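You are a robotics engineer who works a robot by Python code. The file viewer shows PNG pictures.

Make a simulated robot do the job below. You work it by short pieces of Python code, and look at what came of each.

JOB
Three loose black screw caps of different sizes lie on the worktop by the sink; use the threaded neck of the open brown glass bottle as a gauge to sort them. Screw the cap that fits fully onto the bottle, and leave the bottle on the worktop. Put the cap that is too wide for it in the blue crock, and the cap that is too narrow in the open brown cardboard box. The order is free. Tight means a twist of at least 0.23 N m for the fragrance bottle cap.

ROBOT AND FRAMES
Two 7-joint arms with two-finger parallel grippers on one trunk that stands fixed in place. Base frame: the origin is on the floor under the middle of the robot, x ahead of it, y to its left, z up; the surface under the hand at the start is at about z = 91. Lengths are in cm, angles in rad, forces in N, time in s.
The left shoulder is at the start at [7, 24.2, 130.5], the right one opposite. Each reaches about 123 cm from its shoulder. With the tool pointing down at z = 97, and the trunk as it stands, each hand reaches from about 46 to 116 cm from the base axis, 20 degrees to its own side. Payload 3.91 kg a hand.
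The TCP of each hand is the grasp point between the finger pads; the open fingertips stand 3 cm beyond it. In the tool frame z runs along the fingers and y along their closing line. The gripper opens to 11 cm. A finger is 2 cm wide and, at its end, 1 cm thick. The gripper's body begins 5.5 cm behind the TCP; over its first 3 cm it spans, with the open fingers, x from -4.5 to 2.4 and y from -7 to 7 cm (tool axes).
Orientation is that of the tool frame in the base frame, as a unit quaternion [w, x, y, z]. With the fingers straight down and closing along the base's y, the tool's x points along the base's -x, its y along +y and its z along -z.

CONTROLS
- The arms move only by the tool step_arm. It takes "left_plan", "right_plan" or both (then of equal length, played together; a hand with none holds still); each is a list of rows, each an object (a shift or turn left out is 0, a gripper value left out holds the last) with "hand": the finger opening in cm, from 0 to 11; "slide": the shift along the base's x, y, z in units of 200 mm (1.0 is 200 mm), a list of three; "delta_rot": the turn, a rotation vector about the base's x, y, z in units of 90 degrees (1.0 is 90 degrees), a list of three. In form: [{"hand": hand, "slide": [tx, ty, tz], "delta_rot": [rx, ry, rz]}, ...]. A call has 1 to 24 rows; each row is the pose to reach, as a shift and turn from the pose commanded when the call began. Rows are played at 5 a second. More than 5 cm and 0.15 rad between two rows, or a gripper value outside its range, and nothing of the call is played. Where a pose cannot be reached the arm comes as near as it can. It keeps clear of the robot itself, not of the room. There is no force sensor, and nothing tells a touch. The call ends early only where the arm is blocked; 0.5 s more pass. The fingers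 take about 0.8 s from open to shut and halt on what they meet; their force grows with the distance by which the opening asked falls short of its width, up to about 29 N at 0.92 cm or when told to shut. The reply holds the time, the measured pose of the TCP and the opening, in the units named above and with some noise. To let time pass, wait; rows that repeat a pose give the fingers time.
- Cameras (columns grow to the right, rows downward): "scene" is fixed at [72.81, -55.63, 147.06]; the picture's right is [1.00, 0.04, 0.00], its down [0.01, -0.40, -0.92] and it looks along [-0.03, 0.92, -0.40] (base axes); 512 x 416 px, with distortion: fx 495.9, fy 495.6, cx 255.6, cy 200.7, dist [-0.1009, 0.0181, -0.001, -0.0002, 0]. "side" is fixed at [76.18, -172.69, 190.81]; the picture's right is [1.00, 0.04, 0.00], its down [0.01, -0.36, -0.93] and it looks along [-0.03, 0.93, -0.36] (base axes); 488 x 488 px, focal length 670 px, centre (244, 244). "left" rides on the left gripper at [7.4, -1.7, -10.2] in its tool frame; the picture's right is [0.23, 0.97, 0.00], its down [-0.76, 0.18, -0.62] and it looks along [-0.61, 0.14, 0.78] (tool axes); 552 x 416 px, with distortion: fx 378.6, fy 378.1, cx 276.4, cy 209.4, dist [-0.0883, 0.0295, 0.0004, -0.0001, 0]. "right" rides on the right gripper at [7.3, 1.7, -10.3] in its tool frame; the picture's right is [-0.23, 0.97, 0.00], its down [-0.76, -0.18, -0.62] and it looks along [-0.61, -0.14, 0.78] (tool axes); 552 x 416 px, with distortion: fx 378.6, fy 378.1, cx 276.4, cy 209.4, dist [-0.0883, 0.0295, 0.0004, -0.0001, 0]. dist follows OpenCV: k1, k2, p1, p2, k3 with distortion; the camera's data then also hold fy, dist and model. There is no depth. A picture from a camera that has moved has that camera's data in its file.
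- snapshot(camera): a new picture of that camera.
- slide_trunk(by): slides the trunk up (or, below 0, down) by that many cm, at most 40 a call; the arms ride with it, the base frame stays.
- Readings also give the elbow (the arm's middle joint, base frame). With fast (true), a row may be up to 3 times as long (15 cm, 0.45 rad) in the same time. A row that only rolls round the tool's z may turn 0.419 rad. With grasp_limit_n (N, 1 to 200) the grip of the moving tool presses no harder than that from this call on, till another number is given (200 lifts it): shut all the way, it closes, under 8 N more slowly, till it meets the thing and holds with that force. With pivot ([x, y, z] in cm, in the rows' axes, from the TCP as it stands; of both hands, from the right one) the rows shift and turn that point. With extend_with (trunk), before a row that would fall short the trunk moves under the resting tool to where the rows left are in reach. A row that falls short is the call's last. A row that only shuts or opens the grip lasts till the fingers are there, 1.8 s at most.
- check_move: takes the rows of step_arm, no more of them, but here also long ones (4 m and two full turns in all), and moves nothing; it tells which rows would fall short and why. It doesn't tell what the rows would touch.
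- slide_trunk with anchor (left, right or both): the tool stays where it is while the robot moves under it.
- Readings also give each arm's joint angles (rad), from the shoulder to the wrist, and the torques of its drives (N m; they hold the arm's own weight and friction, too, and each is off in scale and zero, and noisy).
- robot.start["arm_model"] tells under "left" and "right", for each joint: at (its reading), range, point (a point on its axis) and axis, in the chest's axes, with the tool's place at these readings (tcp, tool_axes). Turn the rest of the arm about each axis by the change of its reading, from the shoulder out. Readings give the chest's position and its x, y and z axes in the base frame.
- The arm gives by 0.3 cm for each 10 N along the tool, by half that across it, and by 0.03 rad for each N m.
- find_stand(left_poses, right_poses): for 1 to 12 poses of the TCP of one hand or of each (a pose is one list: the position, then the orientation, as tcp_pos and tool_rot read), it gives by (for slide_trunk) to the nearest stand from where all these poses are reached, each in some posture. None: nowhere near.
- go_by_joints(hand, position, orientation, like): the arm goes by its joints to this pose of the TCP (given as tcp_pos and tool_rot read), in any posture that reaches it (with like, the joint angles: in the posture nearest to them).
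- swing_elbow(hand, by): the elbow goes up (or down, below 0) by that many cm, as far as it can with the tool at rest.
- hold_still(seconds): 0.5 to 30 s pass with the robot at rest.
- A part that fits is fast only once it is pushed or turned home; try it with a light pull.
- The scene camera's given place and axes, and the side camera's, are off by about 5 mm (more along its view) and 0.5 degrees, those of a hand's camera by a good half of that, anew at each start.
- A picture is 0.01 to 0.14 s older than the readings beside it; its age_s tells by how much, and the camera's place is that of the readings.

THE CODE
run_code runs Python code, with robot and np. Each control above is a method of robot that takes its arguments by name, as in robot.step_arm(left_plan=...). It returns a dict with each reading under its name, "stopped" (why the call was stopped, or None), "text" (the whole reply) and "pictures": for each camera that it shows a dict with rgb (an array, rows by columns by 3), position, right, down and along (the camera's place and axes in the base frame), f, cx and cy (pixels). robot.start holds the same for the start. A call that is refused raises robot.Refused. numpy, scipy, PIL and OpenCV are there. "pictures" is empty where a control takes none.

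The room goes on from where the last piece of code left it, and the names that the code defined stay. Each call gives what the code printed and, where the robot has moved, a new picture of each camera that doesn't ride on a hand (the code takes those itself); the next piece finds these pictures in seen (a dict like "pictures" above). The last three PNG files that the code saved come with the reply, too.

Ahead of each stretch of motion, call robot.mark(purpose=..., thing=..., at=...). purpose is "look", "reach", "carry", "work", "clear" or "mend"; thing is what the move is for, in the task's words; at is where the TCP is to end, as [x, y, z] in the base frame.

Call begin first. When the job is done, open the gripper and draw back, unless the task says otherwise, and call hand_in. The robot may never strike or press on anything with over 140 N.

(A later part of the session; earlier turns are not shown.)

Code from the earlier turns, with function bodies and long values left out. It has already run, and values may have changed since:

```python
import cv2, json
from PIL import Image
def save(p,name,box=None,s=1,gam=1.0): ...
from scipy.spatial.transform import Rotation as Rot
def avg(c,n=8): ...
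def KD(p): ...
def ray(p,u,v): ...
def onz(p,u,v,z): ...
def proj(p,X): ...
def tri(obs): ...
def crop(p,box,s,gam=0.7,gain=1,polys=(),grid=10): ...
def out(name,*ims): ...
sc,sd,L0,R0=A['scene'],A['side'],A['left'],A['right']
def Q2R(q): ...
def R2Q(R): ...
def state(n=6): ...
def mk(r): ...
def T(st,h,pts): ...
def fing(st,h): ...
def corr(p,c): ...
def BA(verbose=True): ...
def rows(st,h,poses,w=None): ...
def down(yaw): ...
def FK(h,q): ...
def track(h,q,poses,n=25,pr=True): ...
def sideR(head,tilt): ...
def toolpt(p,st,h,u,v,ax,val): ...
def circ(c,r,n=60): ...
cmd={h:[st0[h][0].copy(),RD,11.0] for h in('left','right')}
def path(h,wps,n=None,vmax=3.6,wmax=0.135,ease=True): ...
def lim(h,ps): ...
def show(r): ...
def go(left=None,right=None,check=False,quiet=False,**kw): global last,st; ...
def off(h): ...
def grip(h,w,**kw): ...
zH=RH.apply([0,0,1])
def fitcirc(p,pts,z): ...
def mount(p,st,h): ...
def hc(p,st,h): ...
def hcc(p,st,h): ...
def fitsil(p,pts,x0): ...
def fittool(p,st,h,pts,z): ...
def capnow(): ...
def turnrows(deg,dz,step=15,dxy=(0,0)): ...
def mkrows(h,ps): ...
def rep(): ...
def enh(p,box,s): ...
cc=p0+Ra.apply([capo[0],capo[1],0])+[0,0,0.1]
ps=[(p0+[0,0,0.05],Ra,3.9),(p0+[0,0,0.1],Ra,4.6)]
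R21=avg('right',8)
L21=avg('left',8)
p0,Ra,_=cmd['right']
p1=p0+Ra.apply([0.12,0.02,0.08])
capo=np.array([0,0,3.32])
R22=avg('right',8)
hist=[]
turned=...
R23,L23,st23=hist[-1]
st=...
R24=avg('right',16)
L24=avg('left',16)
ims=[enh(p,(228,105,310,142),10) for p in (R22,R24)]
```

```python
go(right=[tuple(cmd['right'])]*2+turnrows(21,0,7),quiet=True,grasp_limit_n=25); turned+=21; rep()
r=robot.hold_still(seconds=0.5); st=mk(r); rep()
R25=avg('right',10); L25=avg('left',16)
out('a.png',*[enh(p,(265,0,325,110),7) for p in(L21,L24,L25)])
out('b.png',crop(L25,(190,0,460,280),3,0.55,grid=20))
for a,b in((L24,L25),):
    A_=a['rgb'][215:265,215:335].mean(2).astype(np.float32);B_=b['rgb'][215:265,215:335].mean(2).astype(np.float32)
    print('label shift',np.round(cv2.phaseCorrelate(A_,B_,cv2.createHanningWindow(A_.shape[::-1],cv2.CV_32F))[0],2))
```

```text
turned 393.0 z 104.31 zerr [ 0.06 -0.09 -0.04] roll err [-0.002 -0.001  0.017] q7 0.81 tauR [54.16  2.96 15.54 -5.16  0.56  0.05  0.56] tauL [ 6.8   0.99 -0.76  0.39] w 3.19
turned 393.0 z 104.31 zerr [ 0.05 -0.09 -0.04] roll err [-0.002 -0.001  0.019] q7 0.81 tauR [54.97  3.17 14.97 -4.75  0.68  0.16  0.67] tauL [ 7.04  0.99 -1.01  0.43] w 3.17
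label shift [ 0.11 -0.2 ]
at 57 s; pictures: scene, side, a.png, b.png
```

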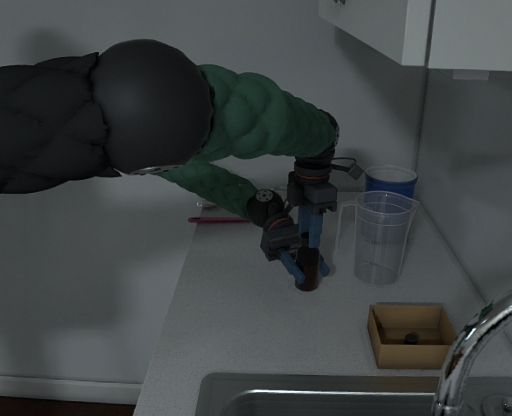

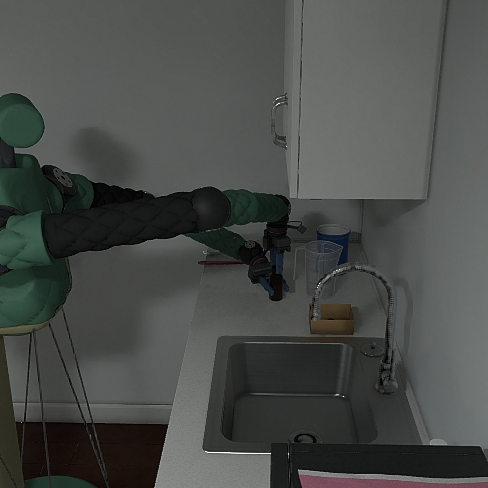

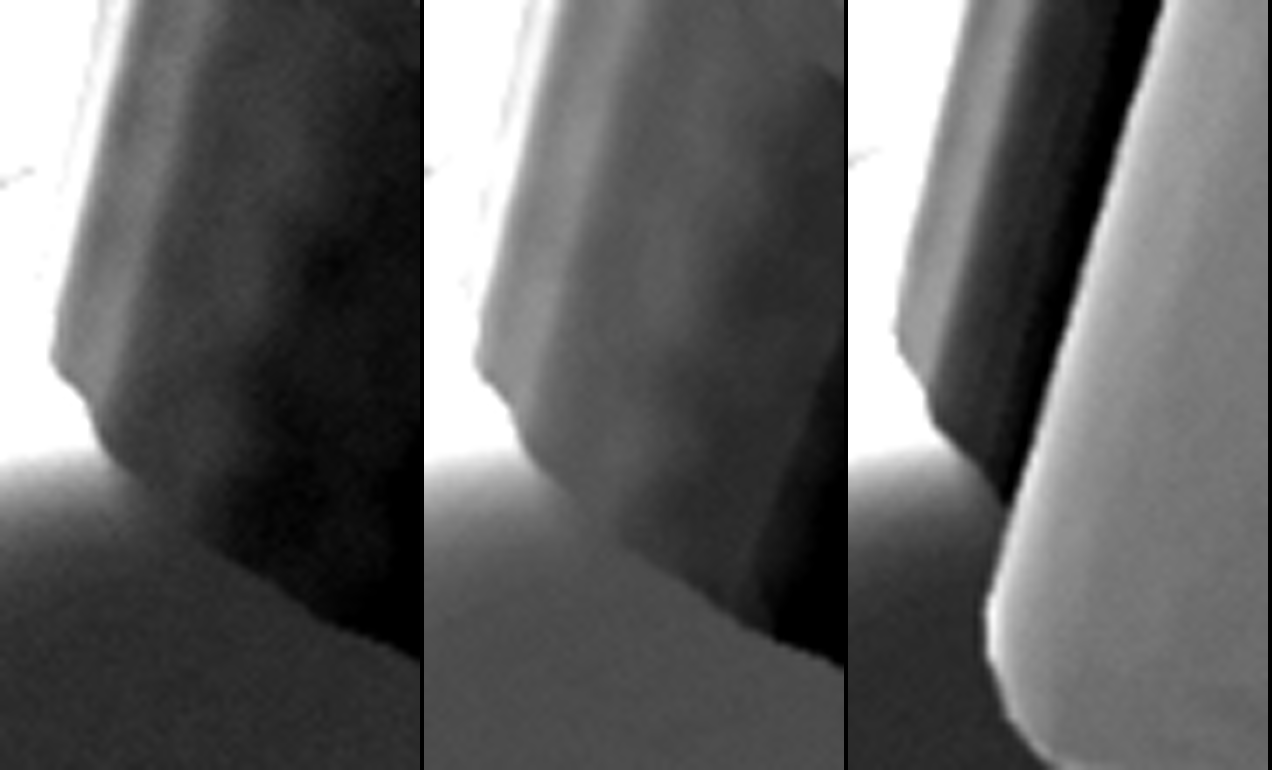

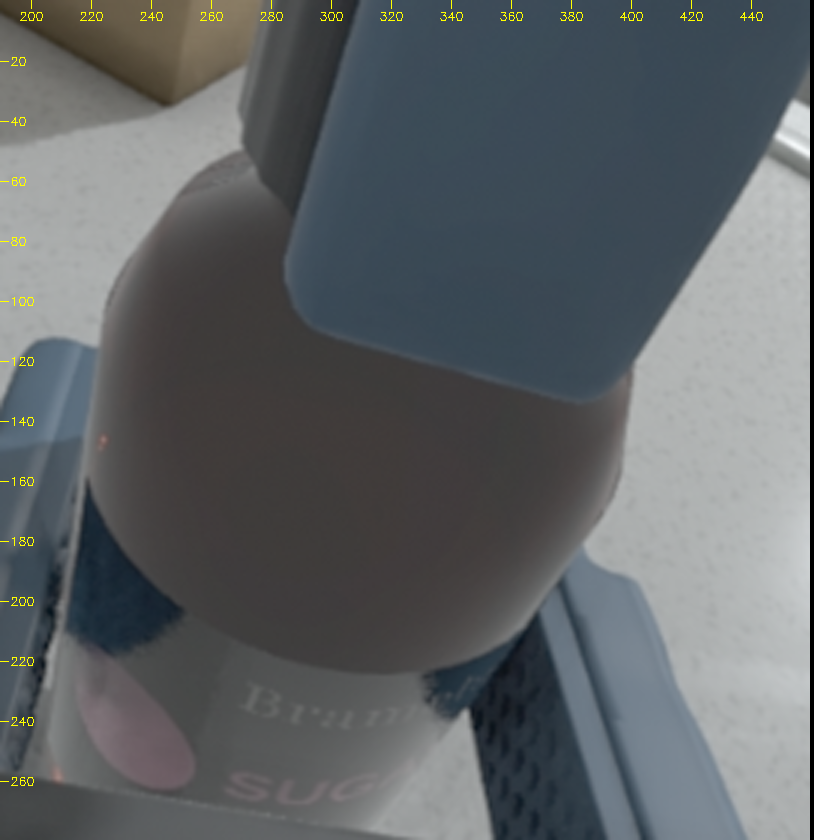

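```python
rp,rR,_=cmd['right']; lp,lR,_=cmd['left']
pr=[(rp,rR,4.2),(rp,rR,5.5)]
sv=list(cmd['right']); cmd['right']=[rp,rR,5.5]
pr+=path('right',[(rp+[0,0,5],None,6.5),(rp+[-5,-5,10],None,7),(rp+[-15,-16,13],None,8)],n=13); cmd['right']=sv
pl=[(lp,lR,0)]*5+[(lp,lR,w) for w in(5.2,6.5,7.4)]
sv=list(cmd['left']); cmd['left']=[lp,lR,7.4]
pl+=path('left',[(lp-7*zH,None,7.4),(lp-11*zH+[-1.5,0,3],None,7.4)],n=7); cmd['left']=sv
track('left',st['left_q'],[pl[-1]])
go(left=pl,right=pr,check=True)
robot.mark(purpose='clear',thing='capped bottle',at=list(pr[-1][0]))
go(left=pl,right=pr)
scF=avg('scene',10); sdF=avg('side',10); LF=avg('left',4)
out('a.png',crop(sc,(180,155,470,380),2.6,0.6,grid=0),crop(scF,(180,155,470,380),2.6,0.6,grid=0))
out('b.png',crop(sc,(285,220,335,300),10,0.55),crop(scF,(285,220,335,300),10,0.55))
out('c.png',crop(LF,(0,0,552,416),1.6,0.7,grid=0))
```

```text
left [ 73.08692638  40.01002634 101.71608875] [ 0.62  1.29 -0.9   1.84 -0.56  0.55 -1.44] elbow [ 19.  76. 117.]
{'left': (15, 2.55, 0.0), 'right': (15, 2.96, 0.0)} every row is in reach
t 61.5 stopped None
left [ 72.82  39.92 101.77] err [-0.27 -0.09  0.05] rot err [-0.004  0.003  0.002] w 7.42 elbow [18.27, 75.68, 117.98] 
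   q [ 0.588  1.307 -0.867  1.871 -0.565  0.538 -1.431] tau [26.67 33.7  16.35  6.18  0.92 -0.01  0.39]
right [ 64.53  14.88 117.22] err [-0.15 -0.04 -0.13] rot err [ 0.005  0.005 -0.002] w 7.99 elbow [56.44, -33.29, 150.89] 
   q [ 1.981  0.234 -1.897  1.848 -1.232  1.251  1.079] tau [48.45  3.83 16.11 -6.28  0.06 -0.04  0.12]
chest [1.13, 0.62, 130.77]
at 62 s; pictures: scene, side, a.png, b.png, c.png
```

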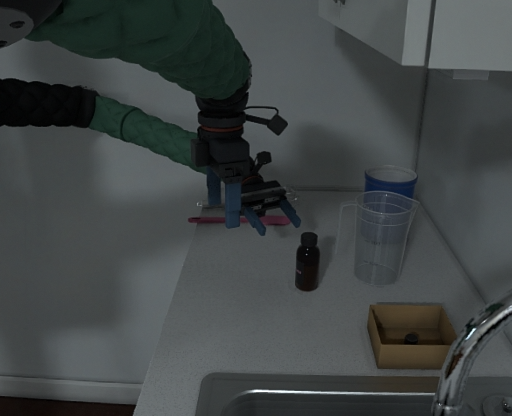

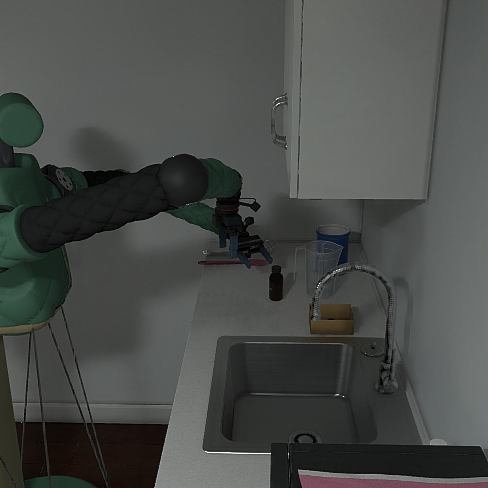

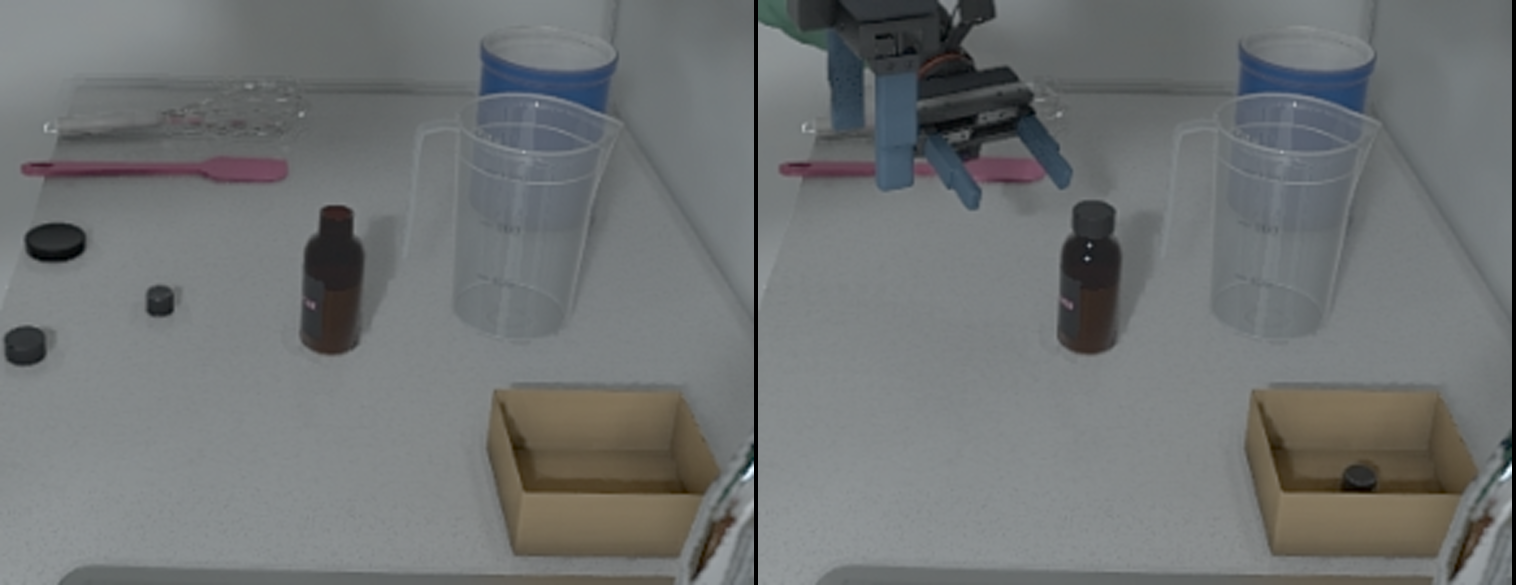

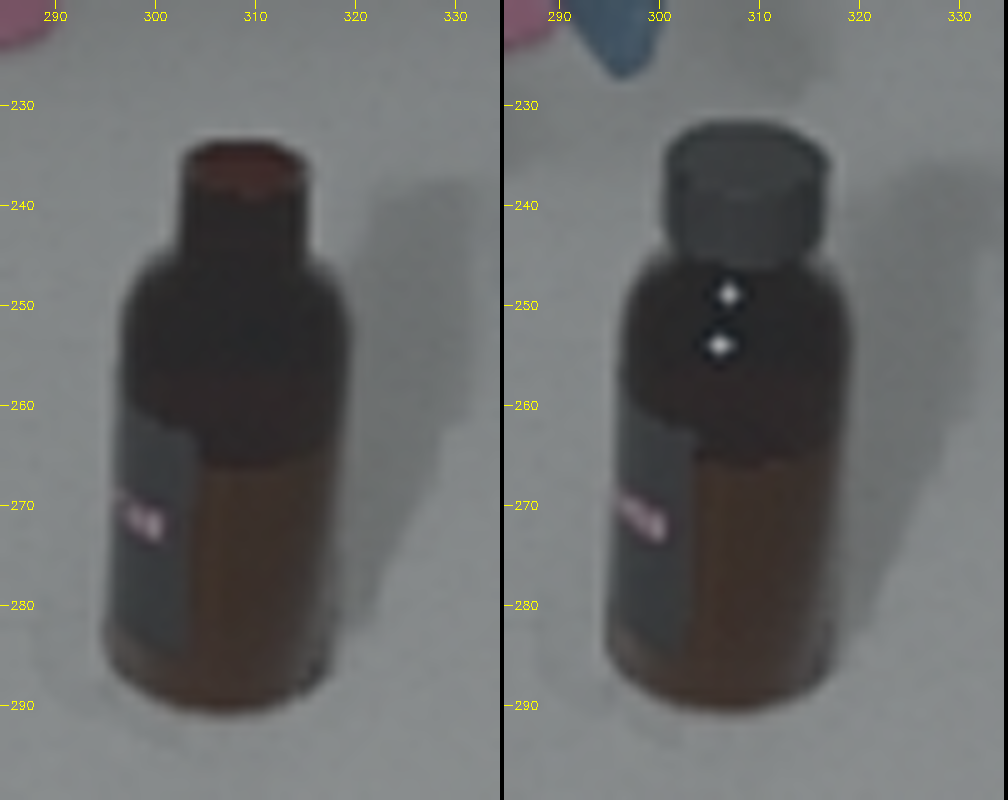

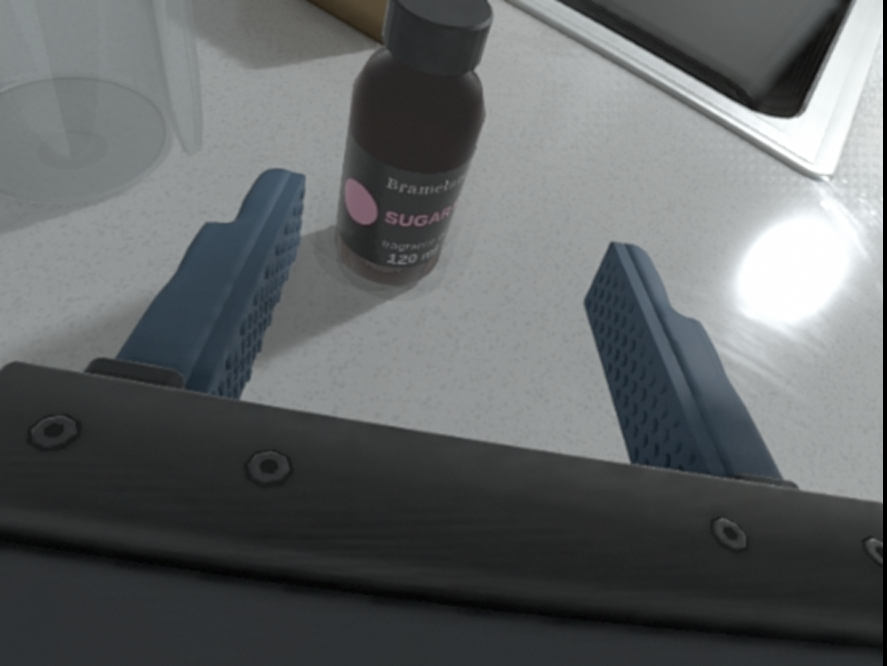

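Request:
hand_in()

```text
Handed in.
```

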